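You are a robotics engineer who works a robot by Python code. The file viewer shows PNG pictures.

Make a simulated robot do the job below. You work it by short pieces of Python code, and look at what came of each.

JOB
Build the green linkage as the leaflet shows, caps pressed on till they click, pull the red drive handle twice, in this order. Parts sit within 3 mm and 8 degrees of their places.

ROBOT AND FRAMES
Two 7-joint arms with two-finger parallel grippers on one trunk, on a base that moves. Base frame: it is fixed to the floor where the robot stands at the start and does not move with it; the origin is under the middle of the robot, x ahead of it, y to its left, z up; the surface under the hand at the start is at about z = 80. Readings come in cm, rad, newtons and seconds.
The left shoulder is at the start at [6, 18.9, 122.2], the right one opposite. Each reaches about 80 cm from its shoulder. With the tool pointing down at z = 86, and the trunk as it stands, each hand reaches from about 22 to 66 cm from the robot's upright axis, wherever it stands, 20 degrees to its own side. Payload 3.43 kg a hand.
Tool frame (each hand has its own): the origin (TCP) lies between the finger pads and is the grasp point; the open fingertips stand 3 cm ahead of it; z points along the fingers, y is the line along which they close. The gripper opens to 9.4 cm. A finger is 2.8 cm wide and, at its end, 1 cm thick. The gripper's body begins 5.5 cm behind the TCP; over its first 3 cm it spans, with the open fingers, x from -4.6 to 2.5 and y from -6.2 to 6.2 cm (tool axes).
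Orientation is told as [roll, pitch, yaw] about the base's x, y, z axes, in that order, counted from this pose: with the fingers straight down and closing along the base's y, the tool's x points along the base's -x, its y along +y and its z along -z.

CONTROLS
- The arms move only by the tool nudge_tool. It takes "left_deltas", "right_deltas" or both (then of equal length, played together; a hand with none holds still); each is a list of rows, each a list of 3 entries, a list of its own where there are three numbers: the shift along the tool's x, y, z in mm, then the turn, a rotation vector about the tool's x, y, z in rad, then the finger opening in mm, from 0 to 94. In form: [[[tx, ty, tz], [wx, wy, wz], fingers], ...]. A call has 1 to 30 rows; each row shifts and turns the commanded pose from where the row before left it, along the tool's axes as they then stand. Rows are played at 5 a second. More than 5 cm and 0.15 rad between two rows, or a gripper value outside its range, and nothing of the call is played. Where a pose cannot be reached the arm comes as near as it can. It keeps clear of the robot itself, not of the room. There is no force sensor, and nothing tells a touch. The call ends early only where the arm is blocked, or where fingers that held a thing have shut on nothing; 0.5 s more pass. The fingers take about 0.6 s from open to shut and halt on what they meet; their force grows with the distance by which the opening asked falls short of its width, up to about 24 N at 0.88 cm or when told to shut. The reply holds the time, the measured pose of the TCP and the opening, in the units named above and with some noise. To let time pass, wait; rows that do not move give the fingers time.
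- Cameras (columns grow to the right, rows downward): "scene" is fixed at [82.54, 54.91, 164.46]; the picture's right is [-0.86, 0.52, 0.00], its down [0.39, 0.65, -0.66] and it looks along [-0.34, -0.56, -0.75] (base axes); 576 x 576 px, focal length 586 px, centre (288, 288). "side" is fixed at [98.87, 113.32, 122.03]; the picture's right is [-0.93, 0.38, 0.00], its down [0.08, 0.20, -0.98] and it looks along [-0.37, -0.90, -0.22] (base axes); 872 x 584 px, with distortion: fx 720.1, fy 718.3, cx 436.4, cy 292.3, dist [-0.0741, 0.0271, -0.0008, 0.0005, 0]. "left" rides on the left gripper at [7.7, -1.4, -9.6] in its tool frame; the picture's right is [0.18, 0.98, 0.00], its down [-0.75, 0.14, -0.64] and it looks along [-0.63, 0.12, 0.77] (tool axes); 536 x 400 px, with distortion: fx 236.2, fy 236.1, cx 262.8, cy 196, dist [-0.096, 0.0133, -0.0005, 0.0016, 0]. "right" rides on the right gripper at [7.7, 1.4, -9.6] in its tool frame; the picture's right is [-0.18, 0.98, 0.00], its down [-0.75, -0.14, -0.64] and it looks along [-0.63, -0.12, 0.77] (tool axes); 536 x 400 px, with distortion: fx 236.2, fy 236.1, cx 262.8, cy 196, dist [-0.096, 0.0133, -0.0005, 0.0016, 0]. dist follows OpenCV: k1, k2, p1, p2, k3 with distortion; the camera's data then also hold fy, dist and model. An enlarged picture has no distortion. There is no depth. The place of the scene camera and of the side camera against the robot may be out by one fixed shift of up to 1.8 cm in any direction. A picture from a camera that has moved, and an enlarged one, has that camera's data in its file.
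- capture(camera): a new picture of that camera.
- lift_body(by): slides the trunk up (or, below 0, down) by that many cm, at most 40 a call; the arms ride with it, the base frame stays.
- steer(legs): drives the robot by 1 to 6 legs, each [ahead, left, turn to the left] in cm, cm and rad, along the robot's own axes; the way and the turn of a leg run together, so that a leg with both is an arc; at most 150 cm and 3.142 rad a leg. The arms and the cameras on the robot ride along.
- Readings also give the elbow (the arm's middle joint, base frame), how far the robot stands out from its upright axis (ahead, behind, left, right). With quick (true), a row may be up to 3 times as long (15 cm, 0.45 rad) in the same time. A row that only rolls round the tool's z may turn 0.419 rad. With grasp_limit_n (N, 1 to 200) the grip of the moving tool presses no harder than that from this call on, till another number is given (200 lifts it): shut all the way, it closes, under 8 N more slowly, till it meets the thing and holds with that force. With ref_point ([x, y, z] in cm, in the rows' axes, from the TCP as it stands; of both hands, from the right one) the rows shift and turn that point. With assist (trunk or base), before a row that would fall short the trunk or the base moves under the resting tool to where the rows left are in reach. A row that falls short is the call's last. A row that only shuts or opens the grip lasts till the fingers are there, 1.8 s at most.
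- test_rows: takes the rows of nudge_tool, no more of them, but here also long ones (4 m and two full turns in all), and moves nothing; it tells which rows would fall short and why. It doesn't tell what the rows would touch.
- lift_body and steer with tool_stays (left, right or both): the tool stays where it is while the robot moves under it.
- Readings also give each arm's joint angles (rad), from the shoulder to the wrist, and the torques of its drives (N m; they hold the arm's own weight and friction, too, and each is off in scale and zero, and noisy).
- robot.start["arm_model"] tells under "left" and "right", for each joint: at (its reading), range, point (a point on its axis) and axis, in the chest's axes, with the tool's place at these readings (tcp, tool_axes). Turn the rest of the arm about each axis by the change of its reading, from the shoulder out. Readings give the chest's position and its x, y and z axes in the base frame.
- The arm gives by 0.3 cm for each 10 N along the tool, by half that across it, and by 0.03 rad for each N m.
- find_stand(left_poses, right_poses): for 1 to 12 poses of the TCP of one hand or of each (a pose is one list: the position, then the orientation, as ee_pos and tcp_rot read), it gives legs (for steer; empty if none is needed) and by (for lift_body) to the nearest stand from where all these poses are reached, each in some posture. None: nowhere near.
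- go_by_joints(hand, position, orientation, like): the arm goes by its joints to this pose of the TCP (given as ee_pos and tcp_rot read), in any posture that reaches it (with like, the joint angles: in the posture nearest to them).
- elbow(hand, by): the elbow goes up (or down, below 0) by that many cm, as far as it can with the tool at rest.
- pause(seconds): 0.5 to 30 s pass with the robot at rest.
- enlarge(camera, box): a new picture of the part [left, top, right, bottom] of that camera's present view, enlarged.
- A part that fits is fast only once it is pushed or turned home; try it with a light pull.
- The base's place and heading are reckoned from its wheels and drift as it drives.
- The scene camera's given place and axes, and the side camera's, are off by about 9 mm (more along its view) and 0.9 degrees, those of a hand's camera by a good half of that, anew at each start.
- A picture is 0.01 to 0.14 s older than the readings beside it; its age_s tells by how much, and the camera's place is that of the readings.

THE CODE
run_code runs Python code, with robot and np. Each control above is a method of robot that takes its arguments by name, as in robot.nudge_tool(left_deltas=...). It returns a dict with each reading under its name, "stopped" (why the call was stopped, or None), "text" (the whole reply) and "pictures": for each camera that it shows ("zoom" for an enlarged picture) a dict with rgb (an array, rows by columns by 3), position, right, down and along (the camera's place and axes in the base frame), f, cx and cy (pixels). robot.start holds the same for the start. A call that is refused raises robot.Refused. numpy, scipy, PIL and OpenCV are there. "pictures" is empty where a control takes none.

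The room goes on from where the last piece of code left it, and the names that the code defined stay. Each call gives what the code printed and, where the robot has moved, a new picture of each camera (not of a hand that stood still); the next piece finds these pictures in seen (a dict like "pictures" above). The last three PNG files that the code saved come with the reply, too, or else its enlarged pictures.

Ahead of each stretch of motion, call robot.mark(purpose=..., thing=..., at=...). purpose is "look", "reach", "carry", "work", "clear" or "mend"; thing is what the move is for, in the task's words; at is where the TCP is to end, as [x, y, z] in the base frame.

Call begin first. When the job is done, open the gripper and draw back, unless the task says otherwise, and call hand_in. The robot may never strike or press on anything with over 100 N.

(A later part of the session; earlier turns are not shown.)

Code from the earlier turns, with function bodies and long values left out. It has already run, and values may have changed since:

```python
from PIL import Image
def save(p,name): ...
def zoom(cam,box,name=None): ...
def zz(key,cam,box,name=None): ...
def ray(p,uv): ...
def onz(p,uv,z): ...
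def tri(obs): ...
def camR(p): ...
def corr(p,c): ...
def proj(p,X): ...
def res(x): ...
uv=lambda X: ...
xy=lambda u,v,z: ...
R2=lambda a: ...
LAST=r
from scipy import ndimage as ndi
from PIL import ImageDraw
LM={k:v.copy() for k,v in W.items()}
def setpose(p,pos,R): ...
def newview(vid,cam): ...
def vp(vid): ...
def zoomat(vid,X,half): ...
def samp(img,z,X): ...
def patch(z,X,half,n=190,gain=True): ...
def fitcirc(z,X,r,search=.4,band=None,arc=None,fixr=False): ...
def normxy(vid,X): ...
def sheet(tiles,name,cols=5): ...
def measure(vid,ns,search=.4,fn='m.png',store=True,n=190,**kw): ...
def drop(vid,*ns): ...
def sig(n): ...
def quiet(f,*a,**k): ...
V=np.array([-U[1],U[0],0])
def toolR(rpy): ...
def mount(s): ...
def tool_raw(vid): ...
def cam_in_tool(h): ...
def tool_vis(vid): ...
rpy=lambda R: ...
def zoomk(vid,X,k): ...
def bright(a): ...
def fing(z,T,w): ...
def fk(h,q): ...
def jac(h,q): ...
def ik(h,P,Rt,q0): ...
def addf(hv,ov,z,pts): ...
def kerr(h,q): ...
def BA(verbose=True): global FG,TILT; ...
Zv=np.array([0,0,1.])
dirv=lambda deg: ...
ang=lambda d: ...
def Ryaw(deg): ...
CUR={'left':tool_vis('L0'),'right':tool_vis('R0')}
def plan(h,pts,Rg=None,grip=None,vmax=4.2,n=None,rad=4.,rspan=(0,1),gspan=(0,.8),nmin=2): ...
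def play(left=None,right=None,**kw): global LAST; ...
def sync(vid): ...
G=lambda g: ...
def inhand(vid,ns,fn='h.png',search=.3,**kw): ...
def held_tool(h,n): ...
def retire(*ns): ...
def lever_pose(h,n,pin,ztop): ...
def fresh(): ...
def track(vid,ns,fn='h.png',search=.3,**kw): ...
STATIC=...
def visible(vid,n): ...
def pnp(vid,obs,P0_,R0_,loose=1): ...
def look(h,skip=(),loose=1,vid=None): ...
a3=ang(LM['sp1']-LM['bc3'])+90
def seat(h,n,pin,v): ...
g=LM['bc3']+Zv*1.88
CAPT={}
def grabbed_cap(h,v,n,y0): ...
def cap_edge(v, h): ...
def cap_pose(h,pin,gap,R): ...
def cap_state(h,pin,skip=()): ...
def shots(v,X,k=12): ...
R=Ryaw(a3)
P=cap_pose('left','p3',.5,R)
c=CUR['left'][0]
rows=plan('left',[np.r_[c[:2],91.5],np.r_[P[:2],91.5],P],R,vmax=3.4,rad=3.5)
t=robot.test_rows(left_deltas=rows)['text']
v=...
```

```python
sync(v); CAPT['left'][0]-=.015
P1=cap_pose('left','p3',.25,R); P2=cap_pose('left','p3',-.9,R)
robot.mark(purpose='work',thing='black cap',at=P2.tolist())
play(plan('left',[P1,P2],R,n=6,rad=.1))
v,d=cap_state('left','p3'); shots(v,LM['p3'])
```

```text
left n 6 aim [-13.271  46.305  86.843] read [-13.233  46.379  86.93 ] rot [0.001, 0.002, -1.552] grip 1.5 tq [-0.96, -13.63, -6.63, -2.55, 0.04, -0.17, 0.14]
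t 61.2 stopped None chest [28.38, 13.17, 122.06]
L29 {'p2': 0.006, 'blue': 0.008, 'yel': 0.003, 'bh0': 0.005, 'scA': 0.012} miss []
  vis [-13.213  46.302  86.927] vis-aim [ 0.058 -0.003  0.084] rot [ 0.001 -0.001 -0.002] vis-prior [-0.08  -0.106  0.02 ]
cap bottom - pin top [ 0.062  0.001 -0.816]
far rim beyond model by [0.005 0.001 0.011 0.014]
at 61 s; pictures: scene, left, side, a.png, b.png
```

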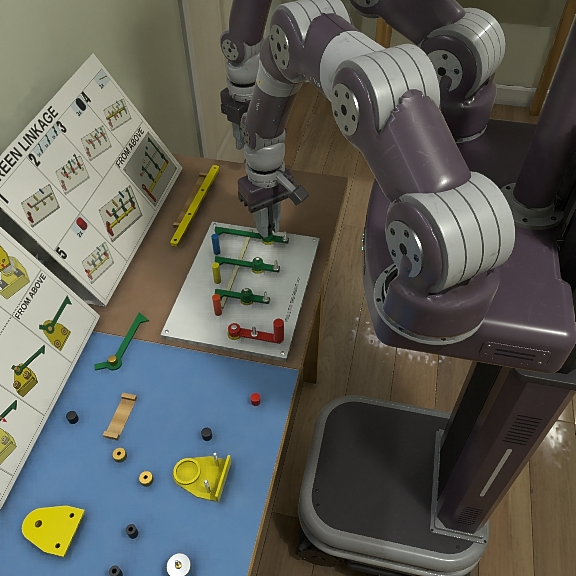

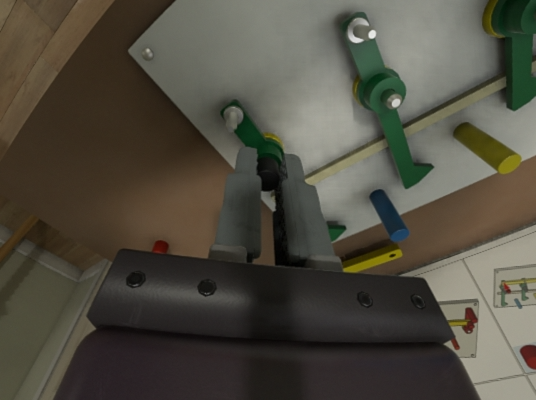

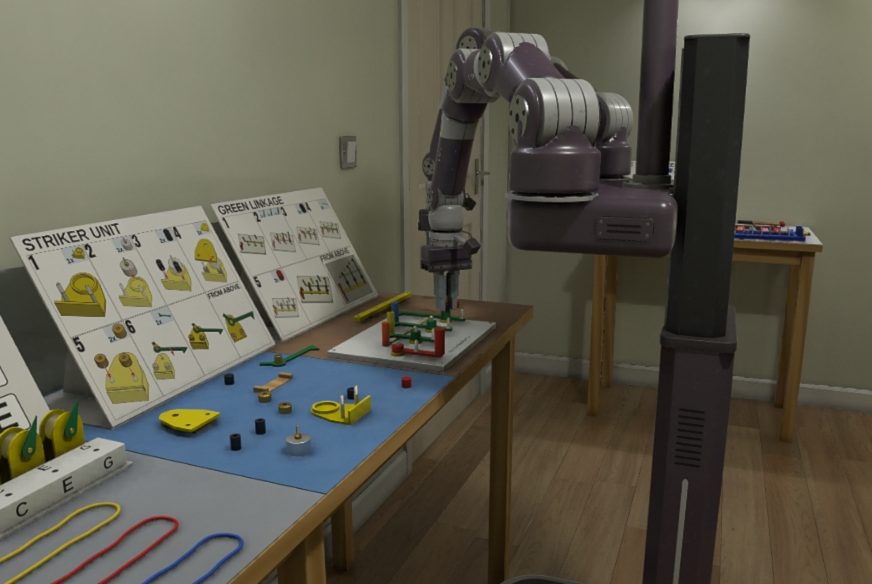

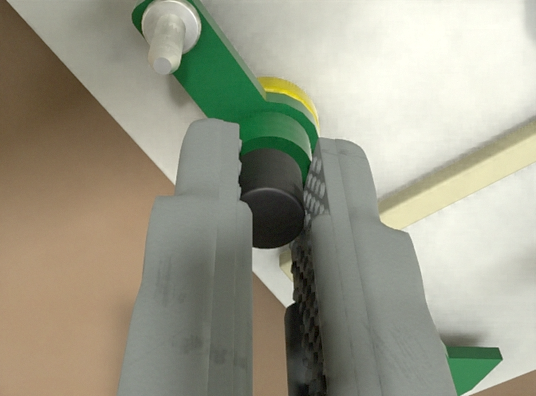

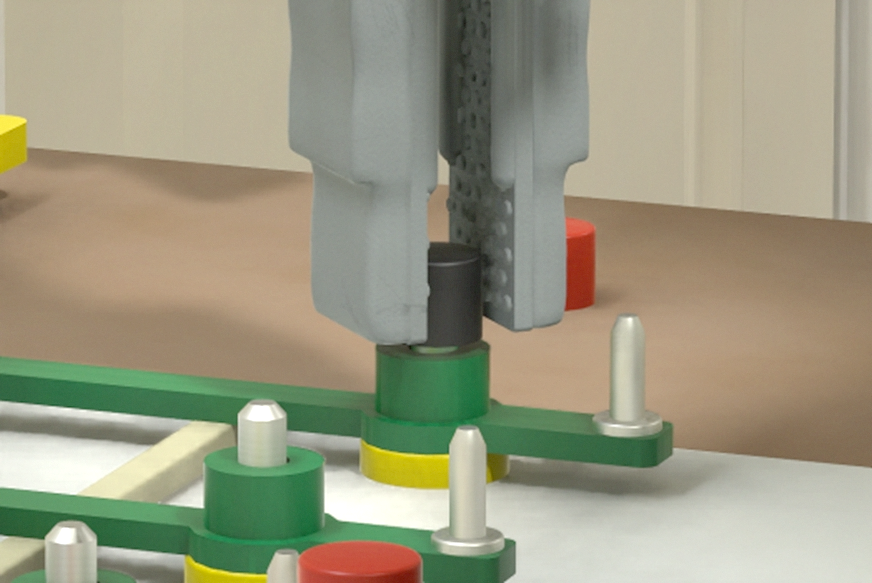

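```python
P3=CUR['left'][0]-Zv*.6
robot.mark(purpose='work',thing='black cap',at=(P3+Zv*.5).tolist())
play(plan('left',[P3],n=4))
v,d=cap_state('left','p3'); shots(v,LM['p3'])
```

```text
left n 4 aim [-13.271  46.305  86.243] read [-13.383  46.246  86.7  ] rot [0.0, -0.002, -1.544] grip 1.5 tq [-1.15, -9.85, -4.04, -1.52, 0.27, -0.45, 0.13]
t 62.3 stopped None chest [28.36, 13.37, 122.11]
L30 {'p2': 0.006, 'blue': 0.008, 'yel': 0.005, 'bh0': 0.005, 'scA': 0.011} miss []
  vis [-13.257  46.308  86.809] vis-aim [0.014 0.003 0.565] rot [ 0.004 -0.002  0.007] vis-prior [ 0.032 -0.114 -0.108]
cap bottom - pin top [ 0.019  0.016 -0.934]
far rim beyond model by [0.005 0.011 0.011 0.014]
at 62 s; pictures: scene, side, a.png, b.png
```

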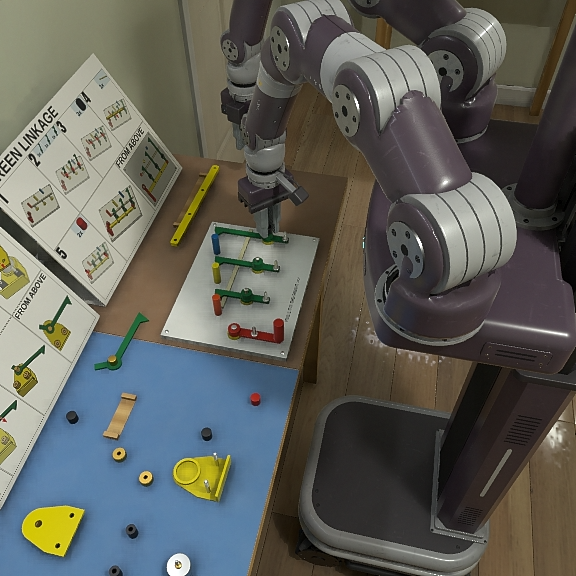

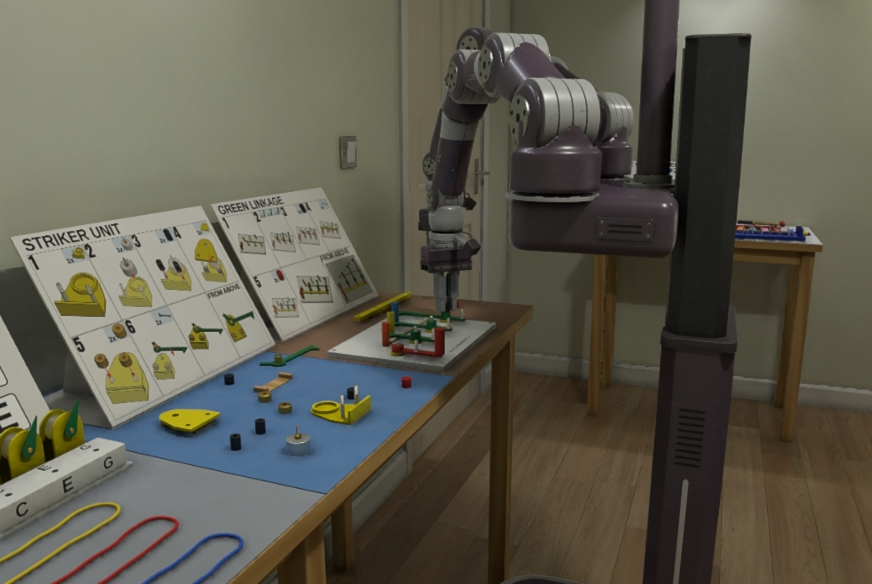

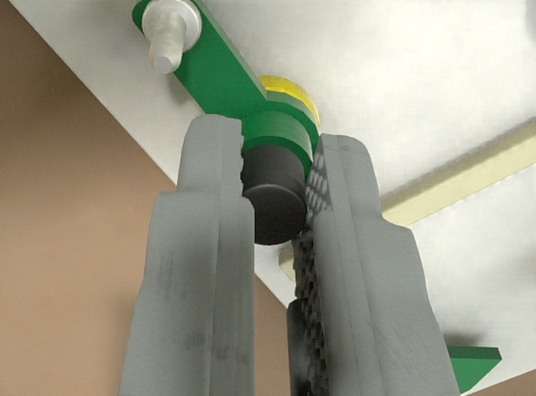

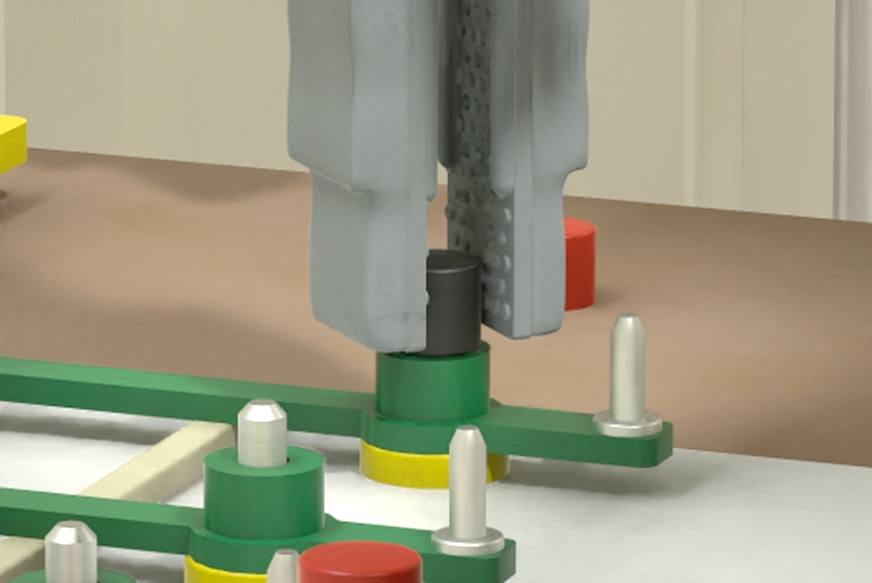

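```python
P4=CUR['left'][0]+Zv*.85
robot.mark(purpose='work',thing='black cap',at=P4.tolist())
play(plan('left',[P4],n=3))
v,d=cap_state('left','p3'); shots(v,LM['p3'])
```

```text
left n 3 aim [-13.271  46.305  87.093] read [-13.39   46.253  86.69 ] rot [0.001, 0.004, -1.544] grip 1.5 tq [-0.87, -18.78, -8.7, -2.99, 0.06, 0.23, 0.16]
t 63.0 stopped None chest [28.52, 13.18, 121.97]
L31 {'p2': 0.006, 'blue': 0.011, 'yel': 0.004, 'bh0': 0.006, 'scA': 0.01} miss []
  vis [-13.258  46.316  86.804] vis-aim [ 0.012  0.011 -0.29 ] rot [ 0.001 -0.002  0.007] vis-prior [ 0.018 -0.111 -0.106]
cap bottom - pin top [ 0.017  0.016 -0.94 ]
far rim beyond model by [0.02  0.021 0.026 0.024]
at 63 s; pictures: scene, side, a.png, b.png
```

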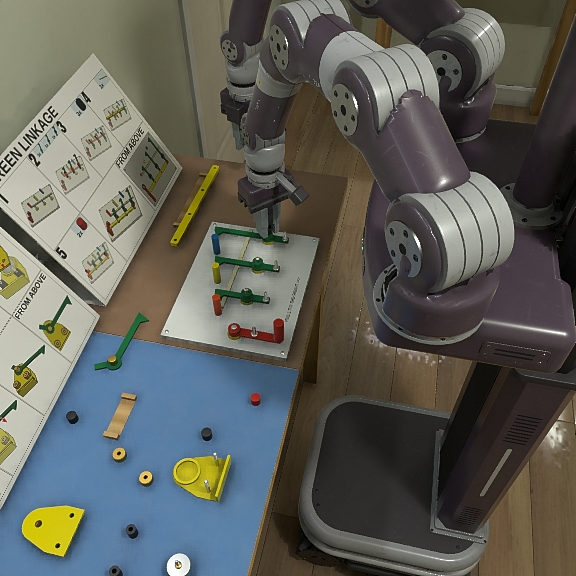

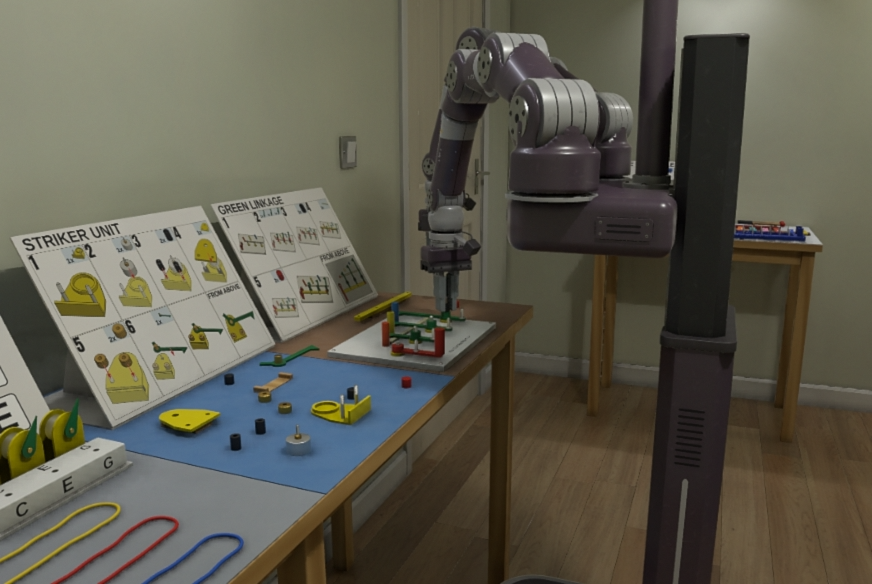

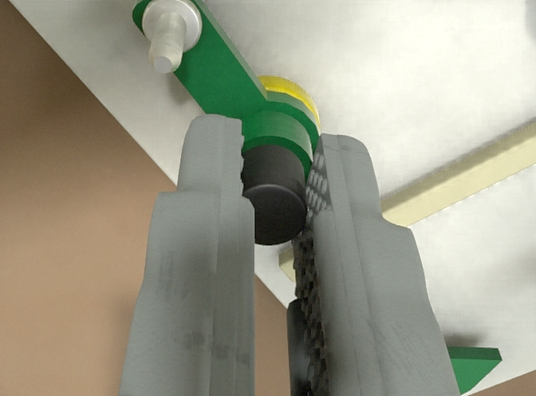

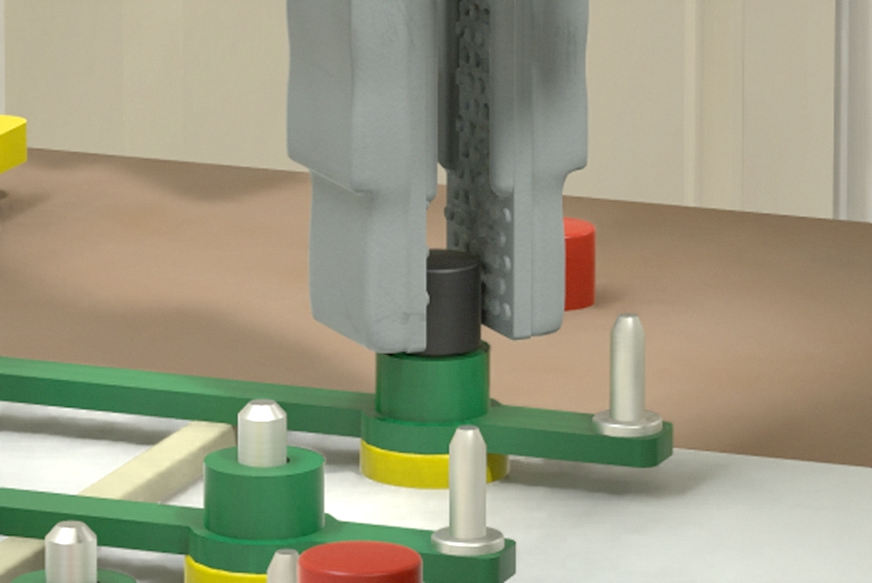

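```python
def fetch_cap(h,n,yaw,thing,zt=91.5):
    c=CUR[h][0]; P=LM[n]+Zv*4.3; g=LM[n]+Zv*1.88
    rows=plan(h,[np.r_[c[:2],zt],np.r_[P[:2],zt],P],Ryaw(yaw),30,rad=3,rspan=(.1,.9),gspan=(.1,.5))
    t=robot.test_rows(**{h+'_deltas':rows})['text']
    if not t.startswith('every row'): print(t); return None
    robot.mark(purpose='reach',thing=thing,at=g.tolist())
    play(**{h:rows}); v=look(h); sync(v)
    play(**{h:plan(h,[g],Ryaw(yaw),n=4)+G(0)},grasp_limit_n=200)
    v=look(h,skip=[n]); grabbed_cap(h,v,n,0.); cap_edge(v,h)
    save(bright(zoomk(v,LM[n],4)['rgb']),'a.png')
    return v
robot.mark(purpose='clear',thing='black cap',at=CUR['left'][0].tolist())
play(G(30)); STATIC.remove('p3')
v=fetch_cap('left','bc2',-15,'black cap')
```

```text
left n 1 aim [-13.271  46.305  87.093] read [-13.482  46.205  86.92 ] rot [0.001, 0.004, -1.546] grip 3.0 tq [-0.05, -16.03, -7.3, -2.4, 0.12, 0.18, 0.08]
t 63.7 stopped None chest [28.41, 13.16, 122.04]
left n 20 aim [-58.296  67.082  85.756] read [-58.512  66.935  85.73 ] rot [0.004, -0.004, -1.033] grip 3.0 tq [-0.77, -17.6, -7.86, -3.05, 0.05, 0.04, 0.15]
t 68.4 stopped None chest [28.65, 13.28, 122.05]
L32 {'bc2': 0.004, 'brass': 0.003} miss []
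  vis [-58.423  66.967  85.737] vis-aim [-0.127 -0.115 -0.019] rot [0.004 0.002 0.001] vis-prior [ 0.11   0.054 -0.089]
left n 5 aim [-58.296  67.082  83.336] read [-58.371  66.905  83.35 ] rot [-0.003, 0.009, -1.033] grip 1.48 tq [-0.29, -17.69, -7.95, -3.25, 0.06, 0.09, 0.11]
t 70.0 stopped None chest [28.65, 13.27, 122.05]
L33 {'brass': 0.001} miss []
  vis [-58.236  67.123  83.403] vis-aim [0.06  0.041 0.067] rot [-0.007  0.001  0.001] vis-prior [-0.043  0.086  0.008]
cap in tool before closing [0.042 0.048 1.947]
far rim beyond model by [0.025 0.026 0.026 0.029]
at 70 s; pictures: scene, left, side, a.png
```

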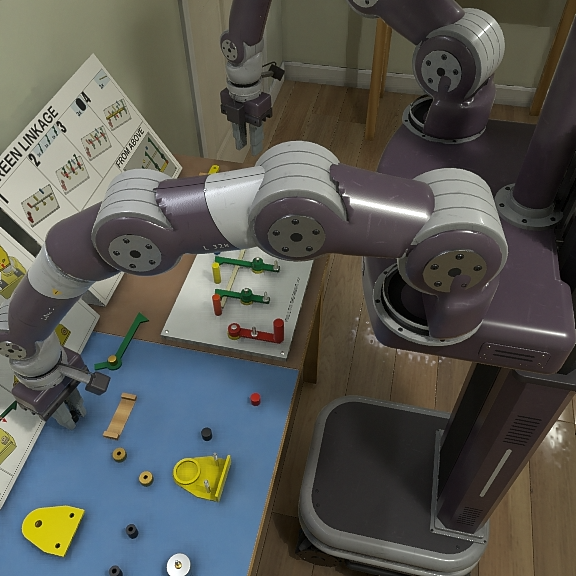

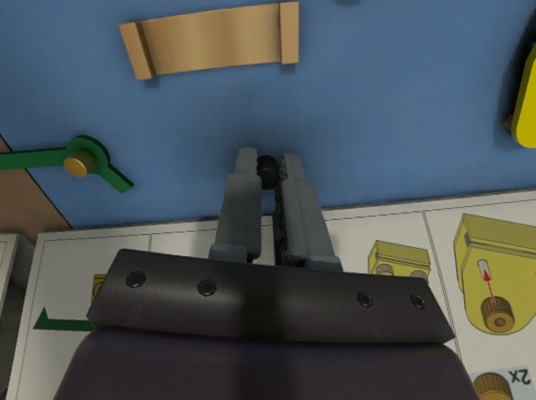

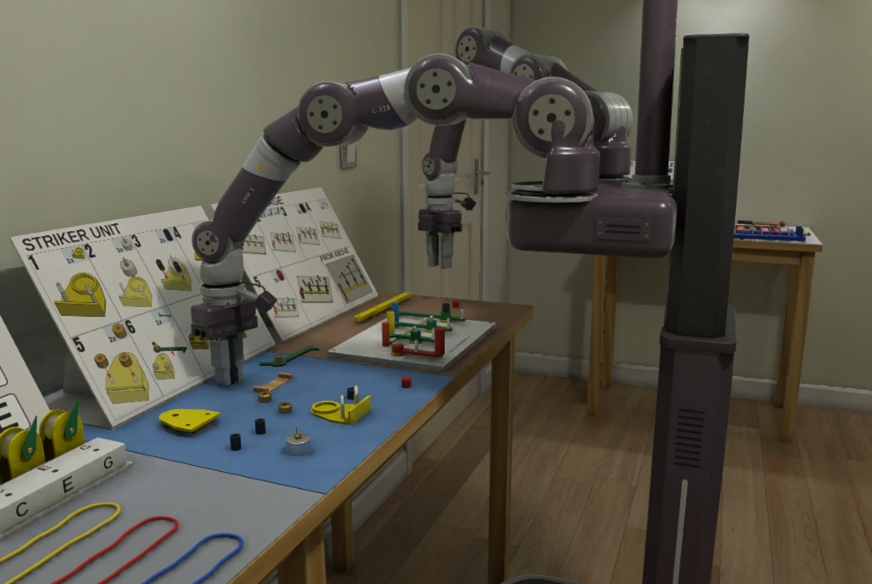

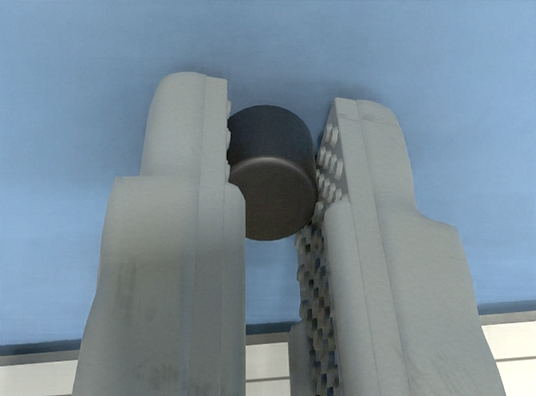

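```python
def carry_cap(h,pin,yaw,thing,zt=91.5,skip=()):
    R=Ryaw(yaw); P=cap_pose(h,pin,.5,R); c=CUR[h][0]
    rows=plan(h,[np.r_[c[:2],zt],np.r_[P[:2],zt],P],R,vmax=3.2,rad=3.2,rspan=(.15,.9))
    t=robot.test_rows(**{h+'_deltas':rows})['text']
    if not t.startswith('every row'): print(t); return None
    robot.mark(purpose='carry',thing=thing,at=P.tolist())
    play(**{h:rows}); v,d=cap_state(h,pin,skip); shots(v,LM[pin]); return v
CAPT['left'][0]-=.02
v=carry_cap('left','p2',-45,'black cap',zt=92)
```

```text
left n 23 aim [-21.206  46.368  88.323] read [-21.238  46.362  88.24 ] rot [0.003, 0.0, -1.557] grip 1.48 tq [-0.83, -14.38, -6.7, -1.61, -0.01, 0.15, 0.15]
t 75.7 stopped None chest [28.46, 13.16, 122.08]
L34 {'p1': 0.007, 'yel': 0.005, 'ora': 0.003, 'scA': 0.004} miss []
  vis [-21.271  46.38   88.323] vis-aim [-0.065  0.012  0.001] rot [0.004 0.001 0.001] vis-prior [-0.033  0.029  0.016]
cap bottom - pin top [-0.069  0.027  0.501]
far rim beyond model by [0.01  0.011 0.016 0.019]
at 76 s; pictures: scene, left, side, a.png, b.png
```

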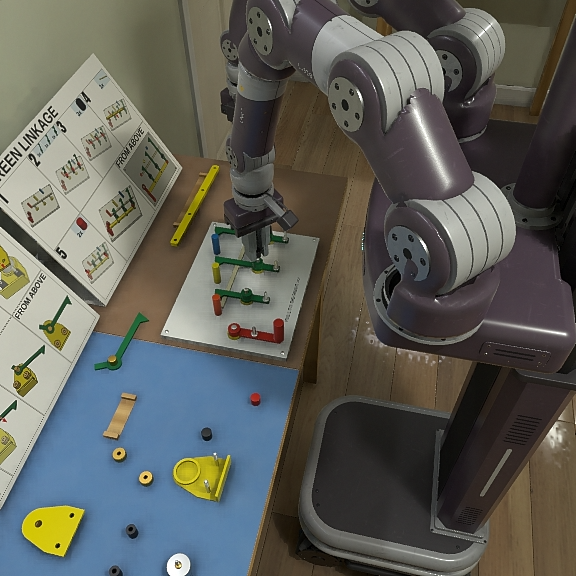

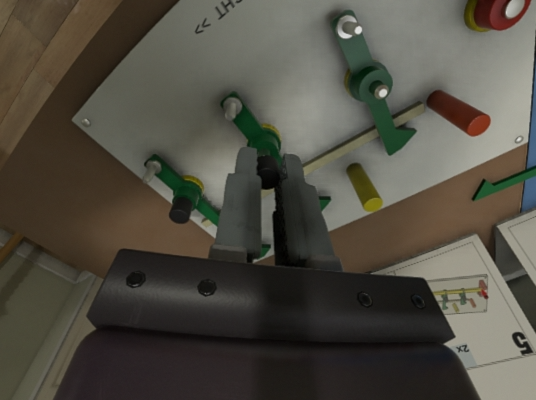

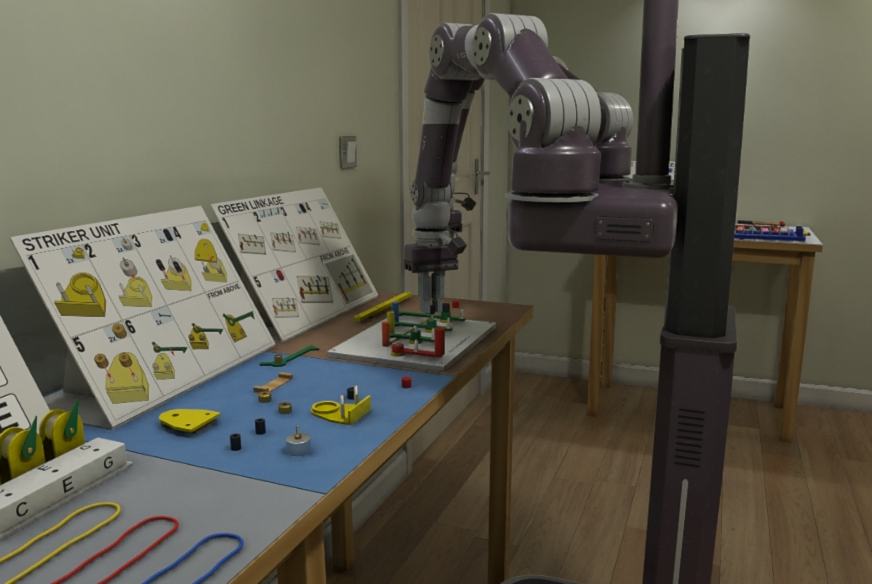

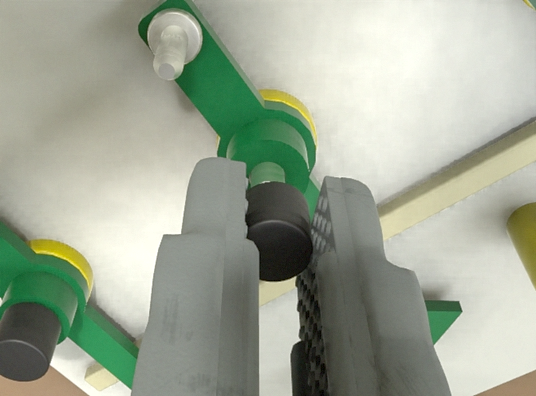

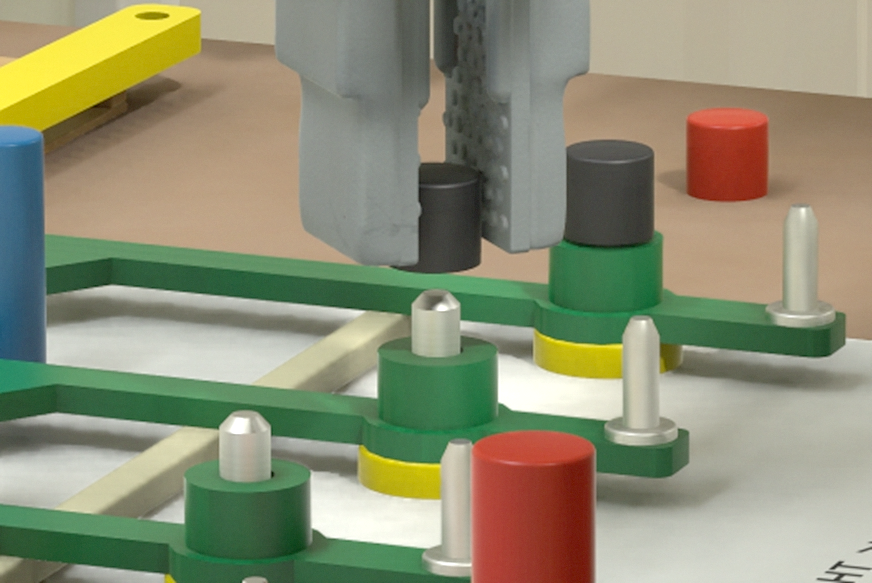

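```python
def press_cap(h,pin,yaw,v,thing,home=-.94,skip=()):
    R=Ryaw(yaw); sync(v)
    robot.mark(purpose='work',thing=thing,at=cap_pose(h,pin,home,R).tolist())
    play(**{h:plan(h,[cap_pose(h,pin,.25,R),cap_pose(h,pin,home+.15,R)],R,n=5,rad=.1)})
    v,d=cap_state(h,pin,skip)
    if d[2]>home+.42: print('NOT ENTERED'); shots(v,LM[pin]); return v,False
    play(**{h:plan(h,[CUR[h][0]-Zv*.72],n=3)}); v,d1=cap_state(h,pin,skip)
    play(**{h:plan(h,[CUR[h][0]+Zv*.85],n=3)}); v,d2=cap_state(h,pin,skip); shots(v,LM[pin])
    return v,abs(d2[2]-d1[2])<.06
v,ok=press_cap('left','p2',-45,v,'black cap'); print(ok)
```

```text
left n 5 aim [-21.206  46.368  87.033] read [-21.189  46.298  86.94 ] rot [-0.007, -0.003, -1.558] grip 1.48 tq [-0.68, -14.47, -6.12, -1.03, 0.15, 0.22, 0.12]
t 77.0 stopped None chest [28.48, 13.14, 122.07]
L35 {'p1': 0.005, 'yel': 0.006, 'ora': 0.006, 'scA': 0.005} miss []
  vis [-21.173  46.336  87.01 ] vis-aim [ 0.033 -0.032 -0.023] rot [-0.003 -0.005  0.002] vis-prior [ 0.014 -0.017  0.092]
cap bottom - pin top [ 0.051 -0.043 -0.813]
far rim beyond model by [0.01  0.011 0.016 0.019]
left n 3 aim [-21.206  46.368  86.313] read [-21.167  46.389  86.8  ] rot [0.0, -0.001, -1.558] grip 1.49 tq [-2.1, -8.47, -3.84, -1.15, 0.39, -0.3, 0.12]
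t 78.1 stopped None chest [28.43, 13.26, 122.17]
L36 {'p1': 0.005, 'yel': 0.005, 'ora': 0.006, 'scA': 0.005} miss []
  vis [-21.166  46.383  86.824] vis-aim [0.04  0.014 0.512] rot [ 0.002 -0.002 -0.   ] vis-prior [-0.026 -0.084  0.051]
cap bottom - pin top [ 0.048  0.02  -0.998]
far rim beyond model by [0.015 0.026 0.026 0.029]
left n 3 aim [-21.206  46.368  87.163] read [-21.303  46.2    87.15 ] rot [-0.002, -0.003, -1.558] grip 1.48 tq [-1.24, -13.26, -6.25, -1.26, 0.19, 0.43, 0.14]
t 79.1 stopped None chest [28.5, 13.14, 122.1]
L37 {'p1': 0.007, 'yel': 0.009, 'ora': 0.006, 'scA': 0.006} miss []
  vis [-21.155  46.314  87.151] vis-aim [ 0.051 -0.054 -0.011] rot [ 0.003 -0.004 -0.   ] vis-prior [-0.027  0.079  0.054]
cap bottom - pin top [ 0.064 -0.045 -0.671]
far rim beyond model by [0.025 0.026 0.031 0.029]
False
at 79 s; pictures: scene, left, side, a.png, b.png
```

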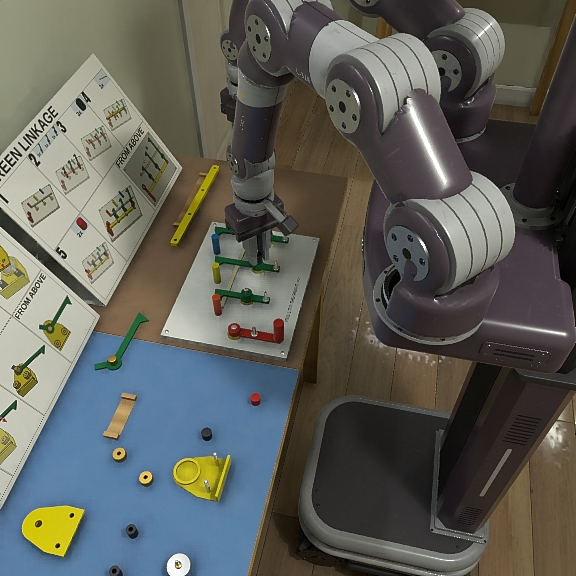

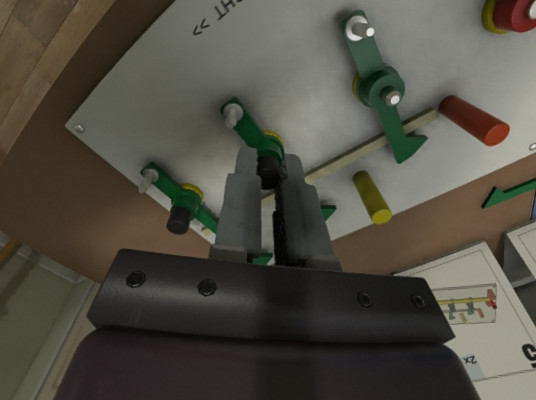

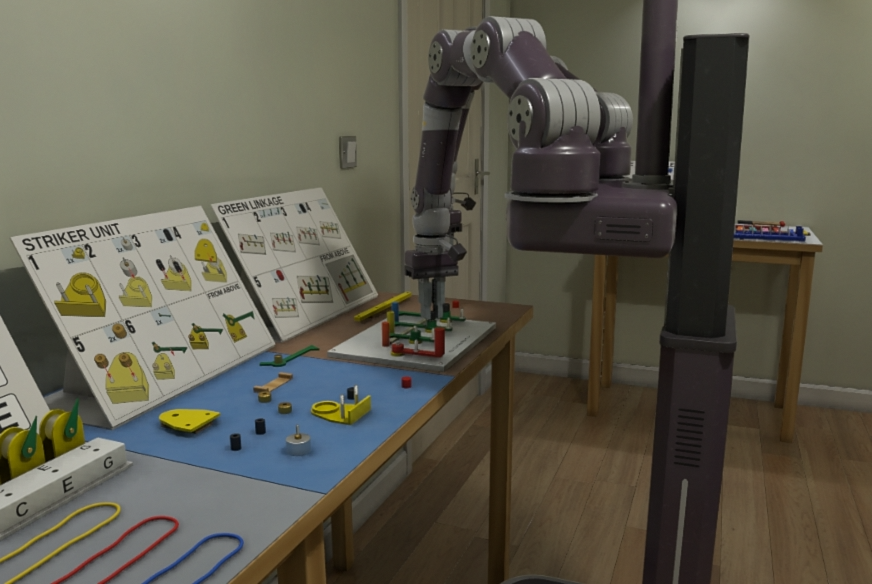

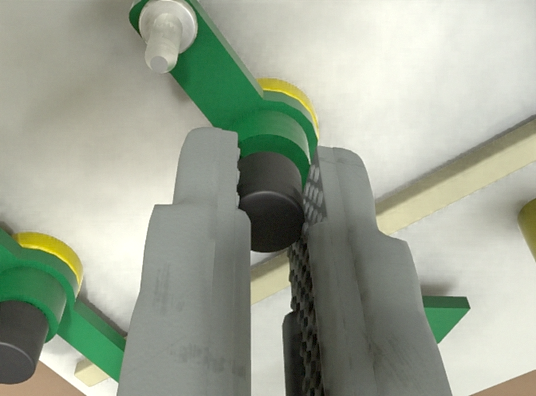

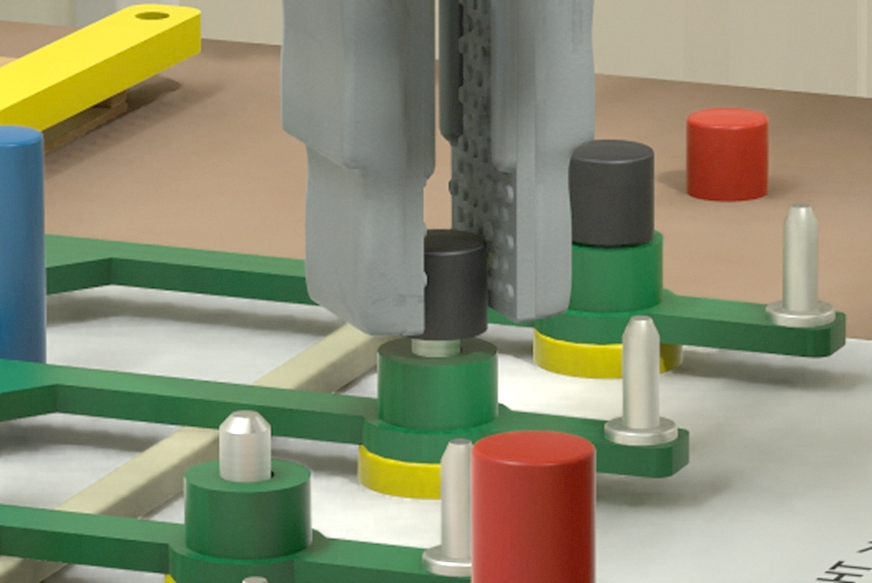

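```python
P=CUR['left'][0]+Zv*1.25
robot.mark(purpose='work',thing='black cap',at=P.tolist())
play(plan('left',[P],n=3)); v,d=cap_state('left','p2')
CAPT['left'][0]-=.015
def press_cap(h,pin,yaw,v,thing,home=-.94,skip=(),over=.7):
    R=Ryaw(yaw); sync(v)
    robot.mark(purpose='work',thing=thing,at=cap_pose(h,pin,home,R).tolist())
    play(**{h:plan(h,[cap_pose(h,pin,.25,R),cap_pose(h,pin,home+.15,R)],R,n=5,rad=.1)})
    v,d=cap_state(h,pin,skip)
    if d[2]>home+.42: print('NOT ENTERED'); shots(v,LM[pin]); return v,False
    play(**{h:plan(h,[CUR[h][0]-Zv*(over+.15)],n=4)}); v,d1=cap_state(h,pin,skip)
    gap=tool_vis(v)[0][2]-CUR[h][0][2]
    play(**{h:plan(h,[CUR[h][0]+Zv*(gap+.25)],n=3)}); v,d2=cap_state(h,pin,skip); shots(v,LM[pin])
    return v,abs(d2[2]-d1[2])<.06
v,ok=press_cap('left','p2',-45,v,'black cap'); print(ok)
```

```text
left n 3 aim [-21.206  46.368  88.413] read [-21.162  46.212  88.38 ] rot [-0.004, -0.003, -1.557] grip 1.48 tq [-0.51, -13.53, -6.86, -1.96, 0.01, 0.18, 0.13]
t 79.9 stopped None chest [28.47, 13.14, 122.1]
L38 {'p1': 0.006, 'yel': 0.005, 'ora': 0.001, 'scA': 0.007} miss []
  vis [-21.101  46.282  88.373] vis-aim [ 0.105 -0.087 -0.04 ] rot [ 0.001 -0.005  0.001] vis-prior [-0.013  0.034  0.054]
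cap bottom - pin top [ 0.121 -0.085  0.55 ]
far rim beyond model by [0.025 0.026 0.031 0.029]
left n 5 aim [-21.216  46.358  87.033] read [-21.252  46.39   86.96 ] rot [0.0, 0.007, -1.559] grip 1.48 tq [-0.37, -14.17, -6.87, -1.86, 0.04, 0.07, 0.06]
t 81.2 stopped None chest [28.45, 13.14, 122.1]
L39 {'p1': 0.004, 'yel': 0.006, 'ora': 0.004, 'scA': 0.005} miss []
  vis [-21.185  46.44   87.075] vis-aim [0.031 0.083 0.042] rot [-0.005  0.004  0.   ] vis-prior [-0.108 -0.06   0.044]
cap bottom - pin top [ 0.017  0.065 -0.748]
far rim beyond model by [0.01  0.016 0.016 0.019]
left n 4 aim [-21.216  46.358  86.183] read [-21.264  46.489  86.77 ] rot [0.003, 0.001, -1.557] grip 1.48 tq [-0.02, -8.8, -3.21, -0.52, 0.08, -0.25, 0.13]
t 82.2 stopped None chest [28.31, 13.29, 122.02]
L40 {'p1': 0.006, 'yel': 0.009, 'ora': 0.001, 'scA': 0.006} miss []
  vis [-21.153  46.392  86.805] vis-aim [0.063 0.034 0.623] rot [-0.002  0.004  0.   ] vis-prior [-0.066  0.051 -0.066]
cap bottom - pin top [ 0.049  0.027 -1.017]
far rim beyond model by [0.025 0.026 0.031 0.029]
left n 3 aim [-21.216  46.358  87.055] read [-21.264  46.489  86.77 ] rot [0.003, 0.001, -1.557] grip 1.48 tq [0.0, -16.0, -6.51, -0.58, -0.09, 0.79, 0.15]
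t 83.0 stopped None chest [28.5, 13.03, 122.02]
L41 {'p1': 0.006, 'yel': 0.006, 'ora': 0.001, 'scA': 0.005} miss []
  vis [-21.156  46.389  86.804] vis-aim [ 0.06   0.031 -0.251] rot [-0.002  0.004  0.001] vis-prior [-0.066  0.044 -0.068]
cap bottom - pin top [ 0.047  0.025 -1.019]
far rim beyond model by [0.025 0.026 0.031 0.034]
True
at 83 s; pictures: scene, left, side, a.png, b.png
```

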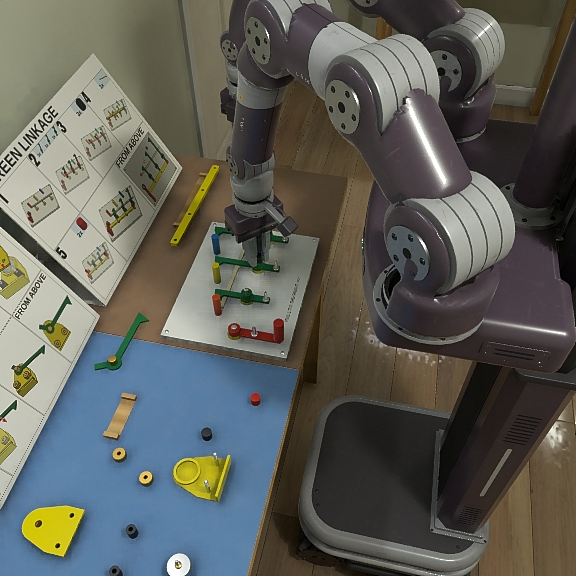

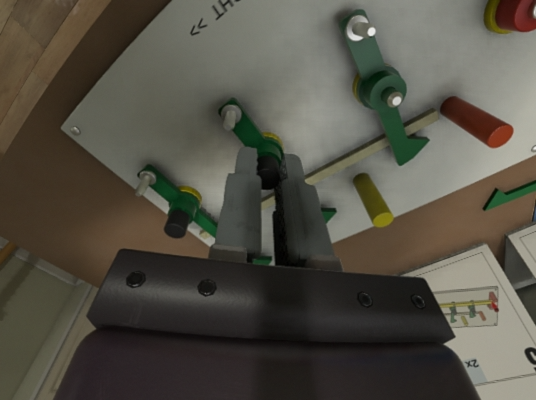

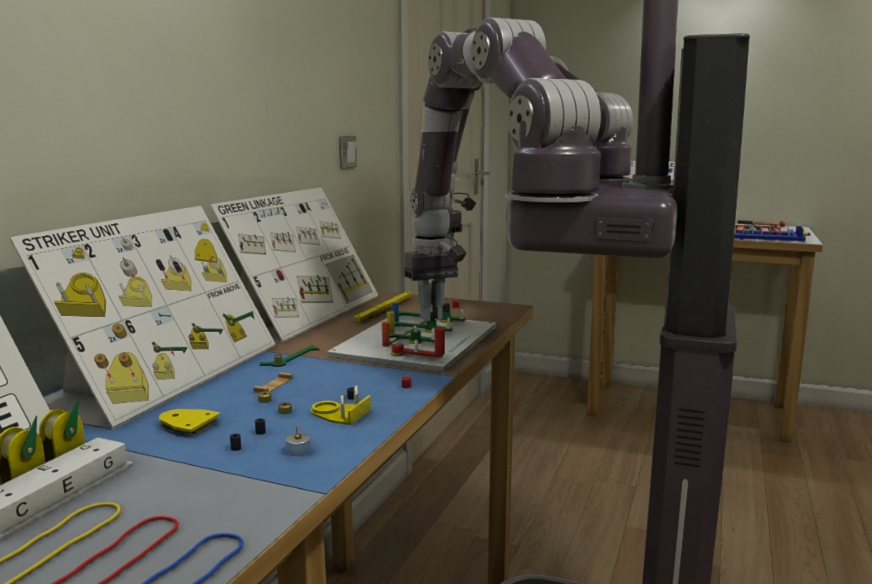

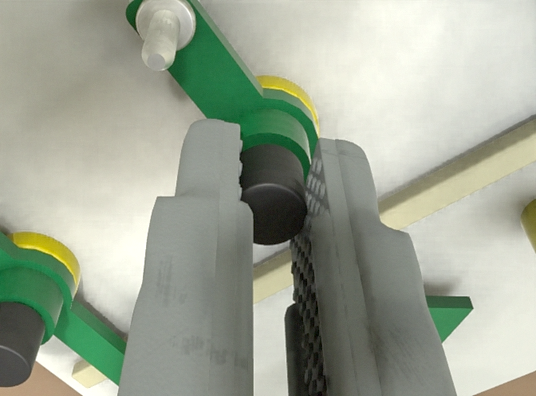

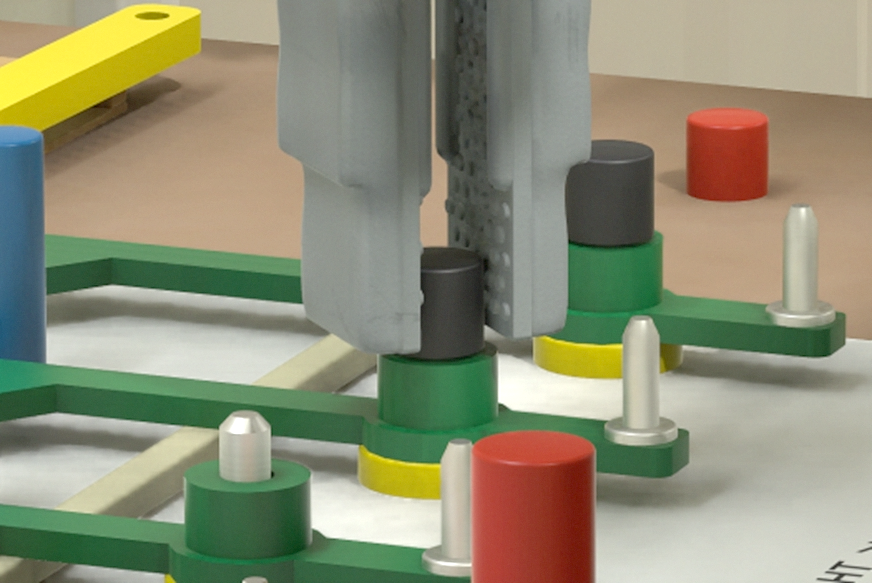

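```python
X=np.r_[LM['bc1'][:2],80.4]
t=[]
for vid in('L0','L26'):
    im=Image.fromarray(patch(vp(vid),X,8,480)); d=ImageDraw.Draw(im)
    for k in range(-7,8): d.line([(240+30*k,236),(240+30*k,244)],fill=(255,0,0)); d.line([(236,240+30*k),(244,240+30*k)],fill=(255,0,0))
    t.append(im)
sheet(t,'a.png')
```

```text
at 83 s; pictures: a.png
```

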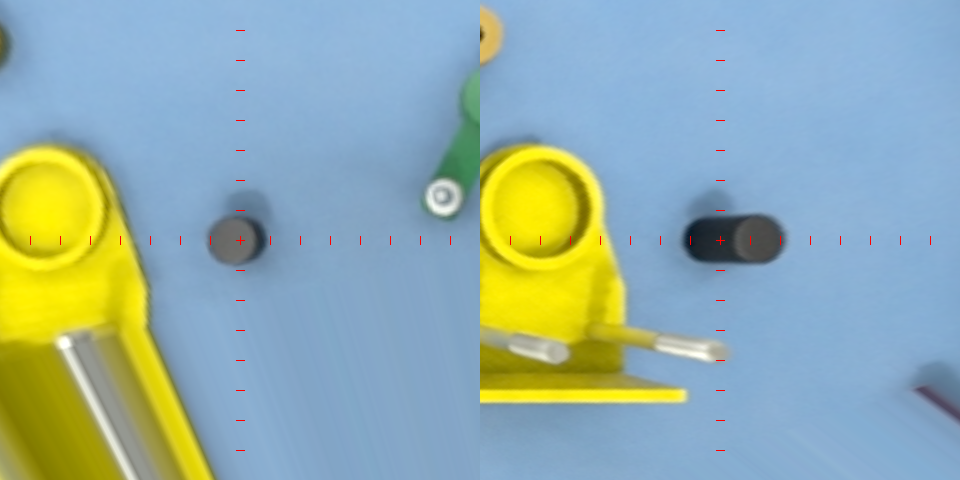

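```python
robot.mark(purpose='clear',thing='black cap',at=CUR['left'][0].tolist())
play(G(30)); STATIC.remove('p2')
v=fetch_cap('left','bc1',-45,'black cap')
if v and 1.35<LAST['left_gripper_width']<1.65:
    v=carry_cap('left','p1',-45,'black cap',zt=91)
```

```text
left n 1 aim [-21.216  46.358  87.055] read [-21.286  46.468  86.91 ] rot [0.003, 0.002, -1.557] grip 3.0 tq [-0.52, -14.5, -6.64, -1.76, 0.05, 0.18, 0.13]
t 83.8 stopped None chest [28.46, 13.17, 122.07]
left n 15 aim [-56.4    45.342  85.766] read [-56.417  45.377  85.84 ] rot [0.002, 0.002, -1.557] grip 3.0 tq [-0.52, -11.37, -5.14, -0.35, 0.05, 0.15, 0.14]
t 87.8 stopped None chest [28.48, 13.32, 122.18]
L42 {'rc2': 0.001, 'bc1': 0.004, 'nut1': 0.004, 'nut2': 0.006, 'scD': 0.007} miss []
  vis [-56.387  45.404  85.863] vis-aim [0.013 0.062 0.097] rot [-0.  0. -0.] vis-prior [-0.044  0.015 -0.023]
left n 5 aim [-56.4    45.342  83.346] read [-56.447  45.236  83.33 ] rot [0.002, 0.002, -1.557] grip 1.48 tq [-0.39, -11.53, -5.0, -0.19, 0.06, 0.12, 0.11]
t 89.5 stopped None chest [28.48, 13.32, 122.18]
L43 {'rc2': 0.0, 'nut1': 0.003, 'nut2': 0.003, 'scD': 0.003} miss []
  vis [-56.469  45.379  83.27 ] vis-aim [-0.07   0.038 -0.076] rot [-0.002 -0.    -0.001] vis-prior [ 0.018 -0.012  0.06 ]
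cap in tool before closing [-0.024 -0.074  1.804]
far rim beyond model by [-0.035 -0.034 -0.034 -0.031]
left n 16 aim [-29.242  46.332  88.165] read [-29.174  46.217  88.07 ] rot [0.003, 0.001, -1.557] grip 1.48 tq [-0.74, -12.32, -6.29, -1.34, -0.01, 0.19, 0.13]
t 93.2 stopped None chest [28.55, 13.29, 121.9]
L44 {'ora': 0.01, 'hpin': 0.009, 'scA': 0.007, 'scC': 0.004} miss ['hpiv']
  vis [-29.089  46.341  88.125] vis-aim [ 0.154  0.008 -0.04 ] rot [ 0.001  0.    -0.   ] vis-prior [-0.003  0.012 -0.019]
cap bottom - pin top [0.153 0.013 0.461]
far rim beyond model by [-0.035 -0.034 -0.034 -0.031]
at 93 s; pictures: scene, left, side, a.png, b.png
```

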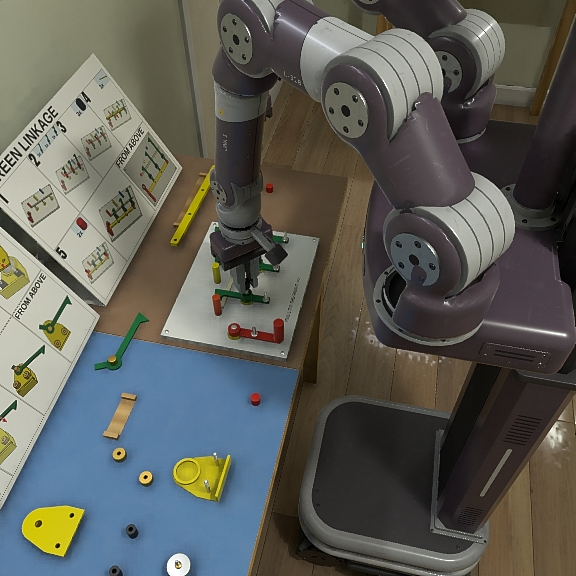

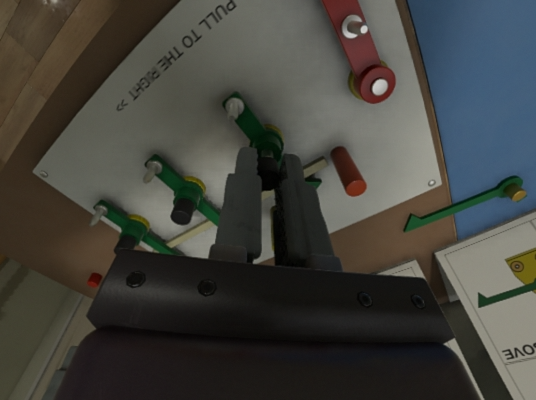

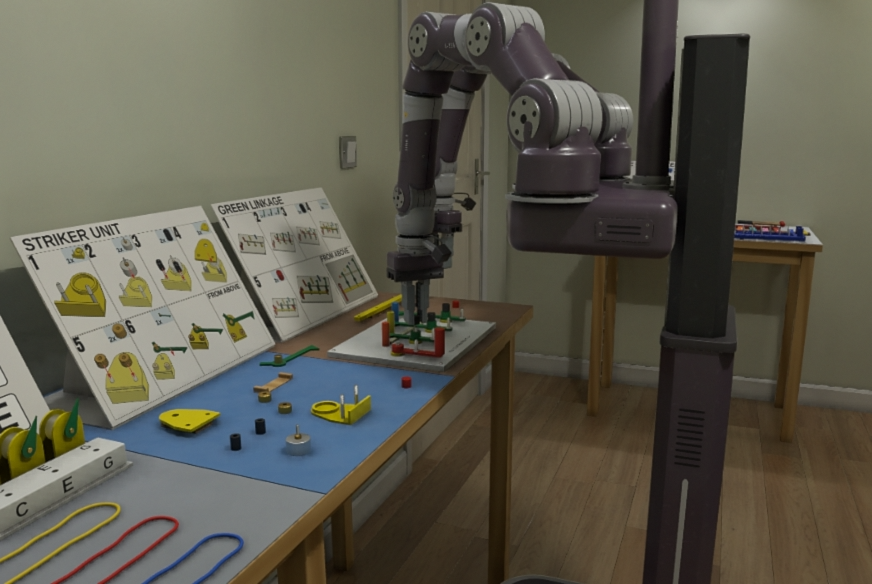

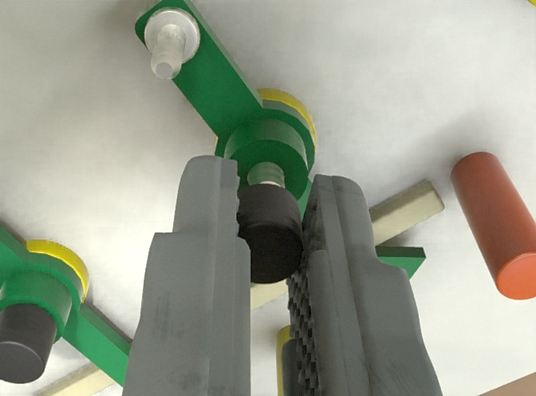

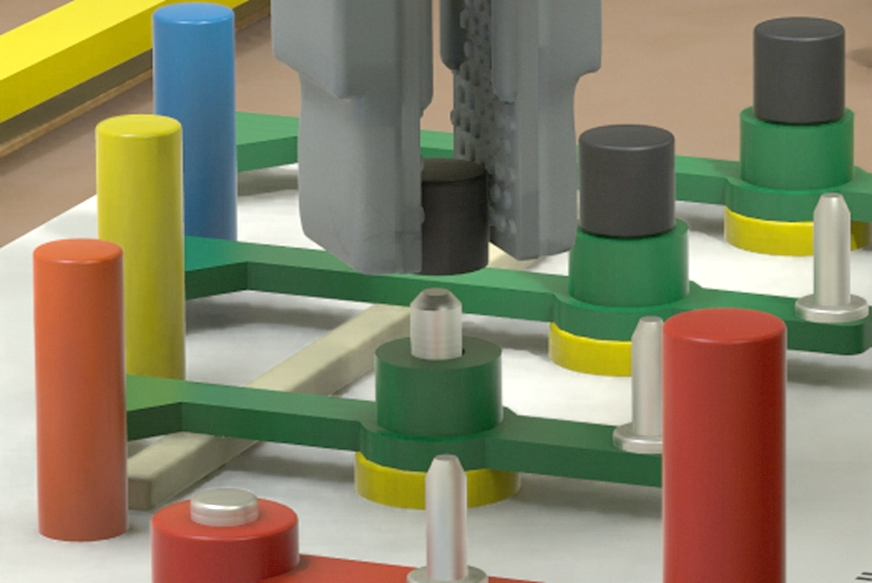

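```python
CAPT['left'][0]+=.015
v,ok=press_cap('left','p1',-45,v,'black cap'); print(ok)
```

```text
left n 5 aim [-29.232  46.343  86.875] read [-29.2    46.415  86.77 ] rot [0.002, 0.001, -1.557] grip 1.48 tq [-0.57, -13.11, -5.84, -0.71, -0.01, 0.07, 0.15]
t 94.4 stopped None chest [28.56, 13.28, 121.9]
L45 {'ora': 0.008, 'hpin': 0.006, 'scA': 0.008, 'scC': 0.006} miss ['hpiv']
  vis [-29.234  46.333  86.887] vis-aim [-0.002 -0.01   0.012] rot [ 0.002  0.    -0.001] vis-prior [-0.046 -0.021  0.061]
cap bottom - pin top [-0.003 -0.004 -0.778]
far rim beyond model by [-0.025 -0.024 -0.019 -0.021]
left n 4 aim [-29.232  46.343  86.025] read [-29.349  46.311  86.48 ] rot [0.003, -0.001, -1.557] grip 1.5 tq [-0.79, -7.79, -3.29, -0.81, 0.19, -0.3, 0.11]
t 95.5 stopped None chest [28.5, 13.37, 121.93]
L46 {'ora': 0.005, 'hpin': 0.007, 'scA': 0.007, 'scC': 0.006} miss ['hpiv']
  vis [-29.194  46.365  86.562] vis-aim [0.037 0.022 0.537] rot [ 0.004 -0.001 -0.002] vis-prior [0.023 0.035 0.138]
cap bottom - pin top [ 0.04   0.034 -1.103]
far rim beyond model by [0.11  0.116 0.116 0.129]
left n 3 aim [-29.232  46.343  86.812] read [-29.173  46.245  86.94 ] rot [0.003, -0.001, -1.557] grip 1.46 tq [-0.35, -12.16, -5.99, -1.04, -0.02, 0.27, 0.15]
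t 96.6 stopped None chest [28.55, 13.29, 121.95]
L47 {'ora': 0.012, 'hpin': 0.01, 'scA': 0.007, 'scC': 0.009} miss ['hpiv']
  vis [-29.202  46.316  86.93 ] vis-aim [ 0.03  -0.028  0.118] rot [ 0.002  0.    -0.001] vis-prior [-0.014 -0.027 -0.057]
cap bottom - pin top [ 0.03  -0.022 -0.735]
far rim beyond model by [0.125 0.126 0.141 0.144]
False
at 97 s; pictures: scene, left, side, a.png, b.png
```

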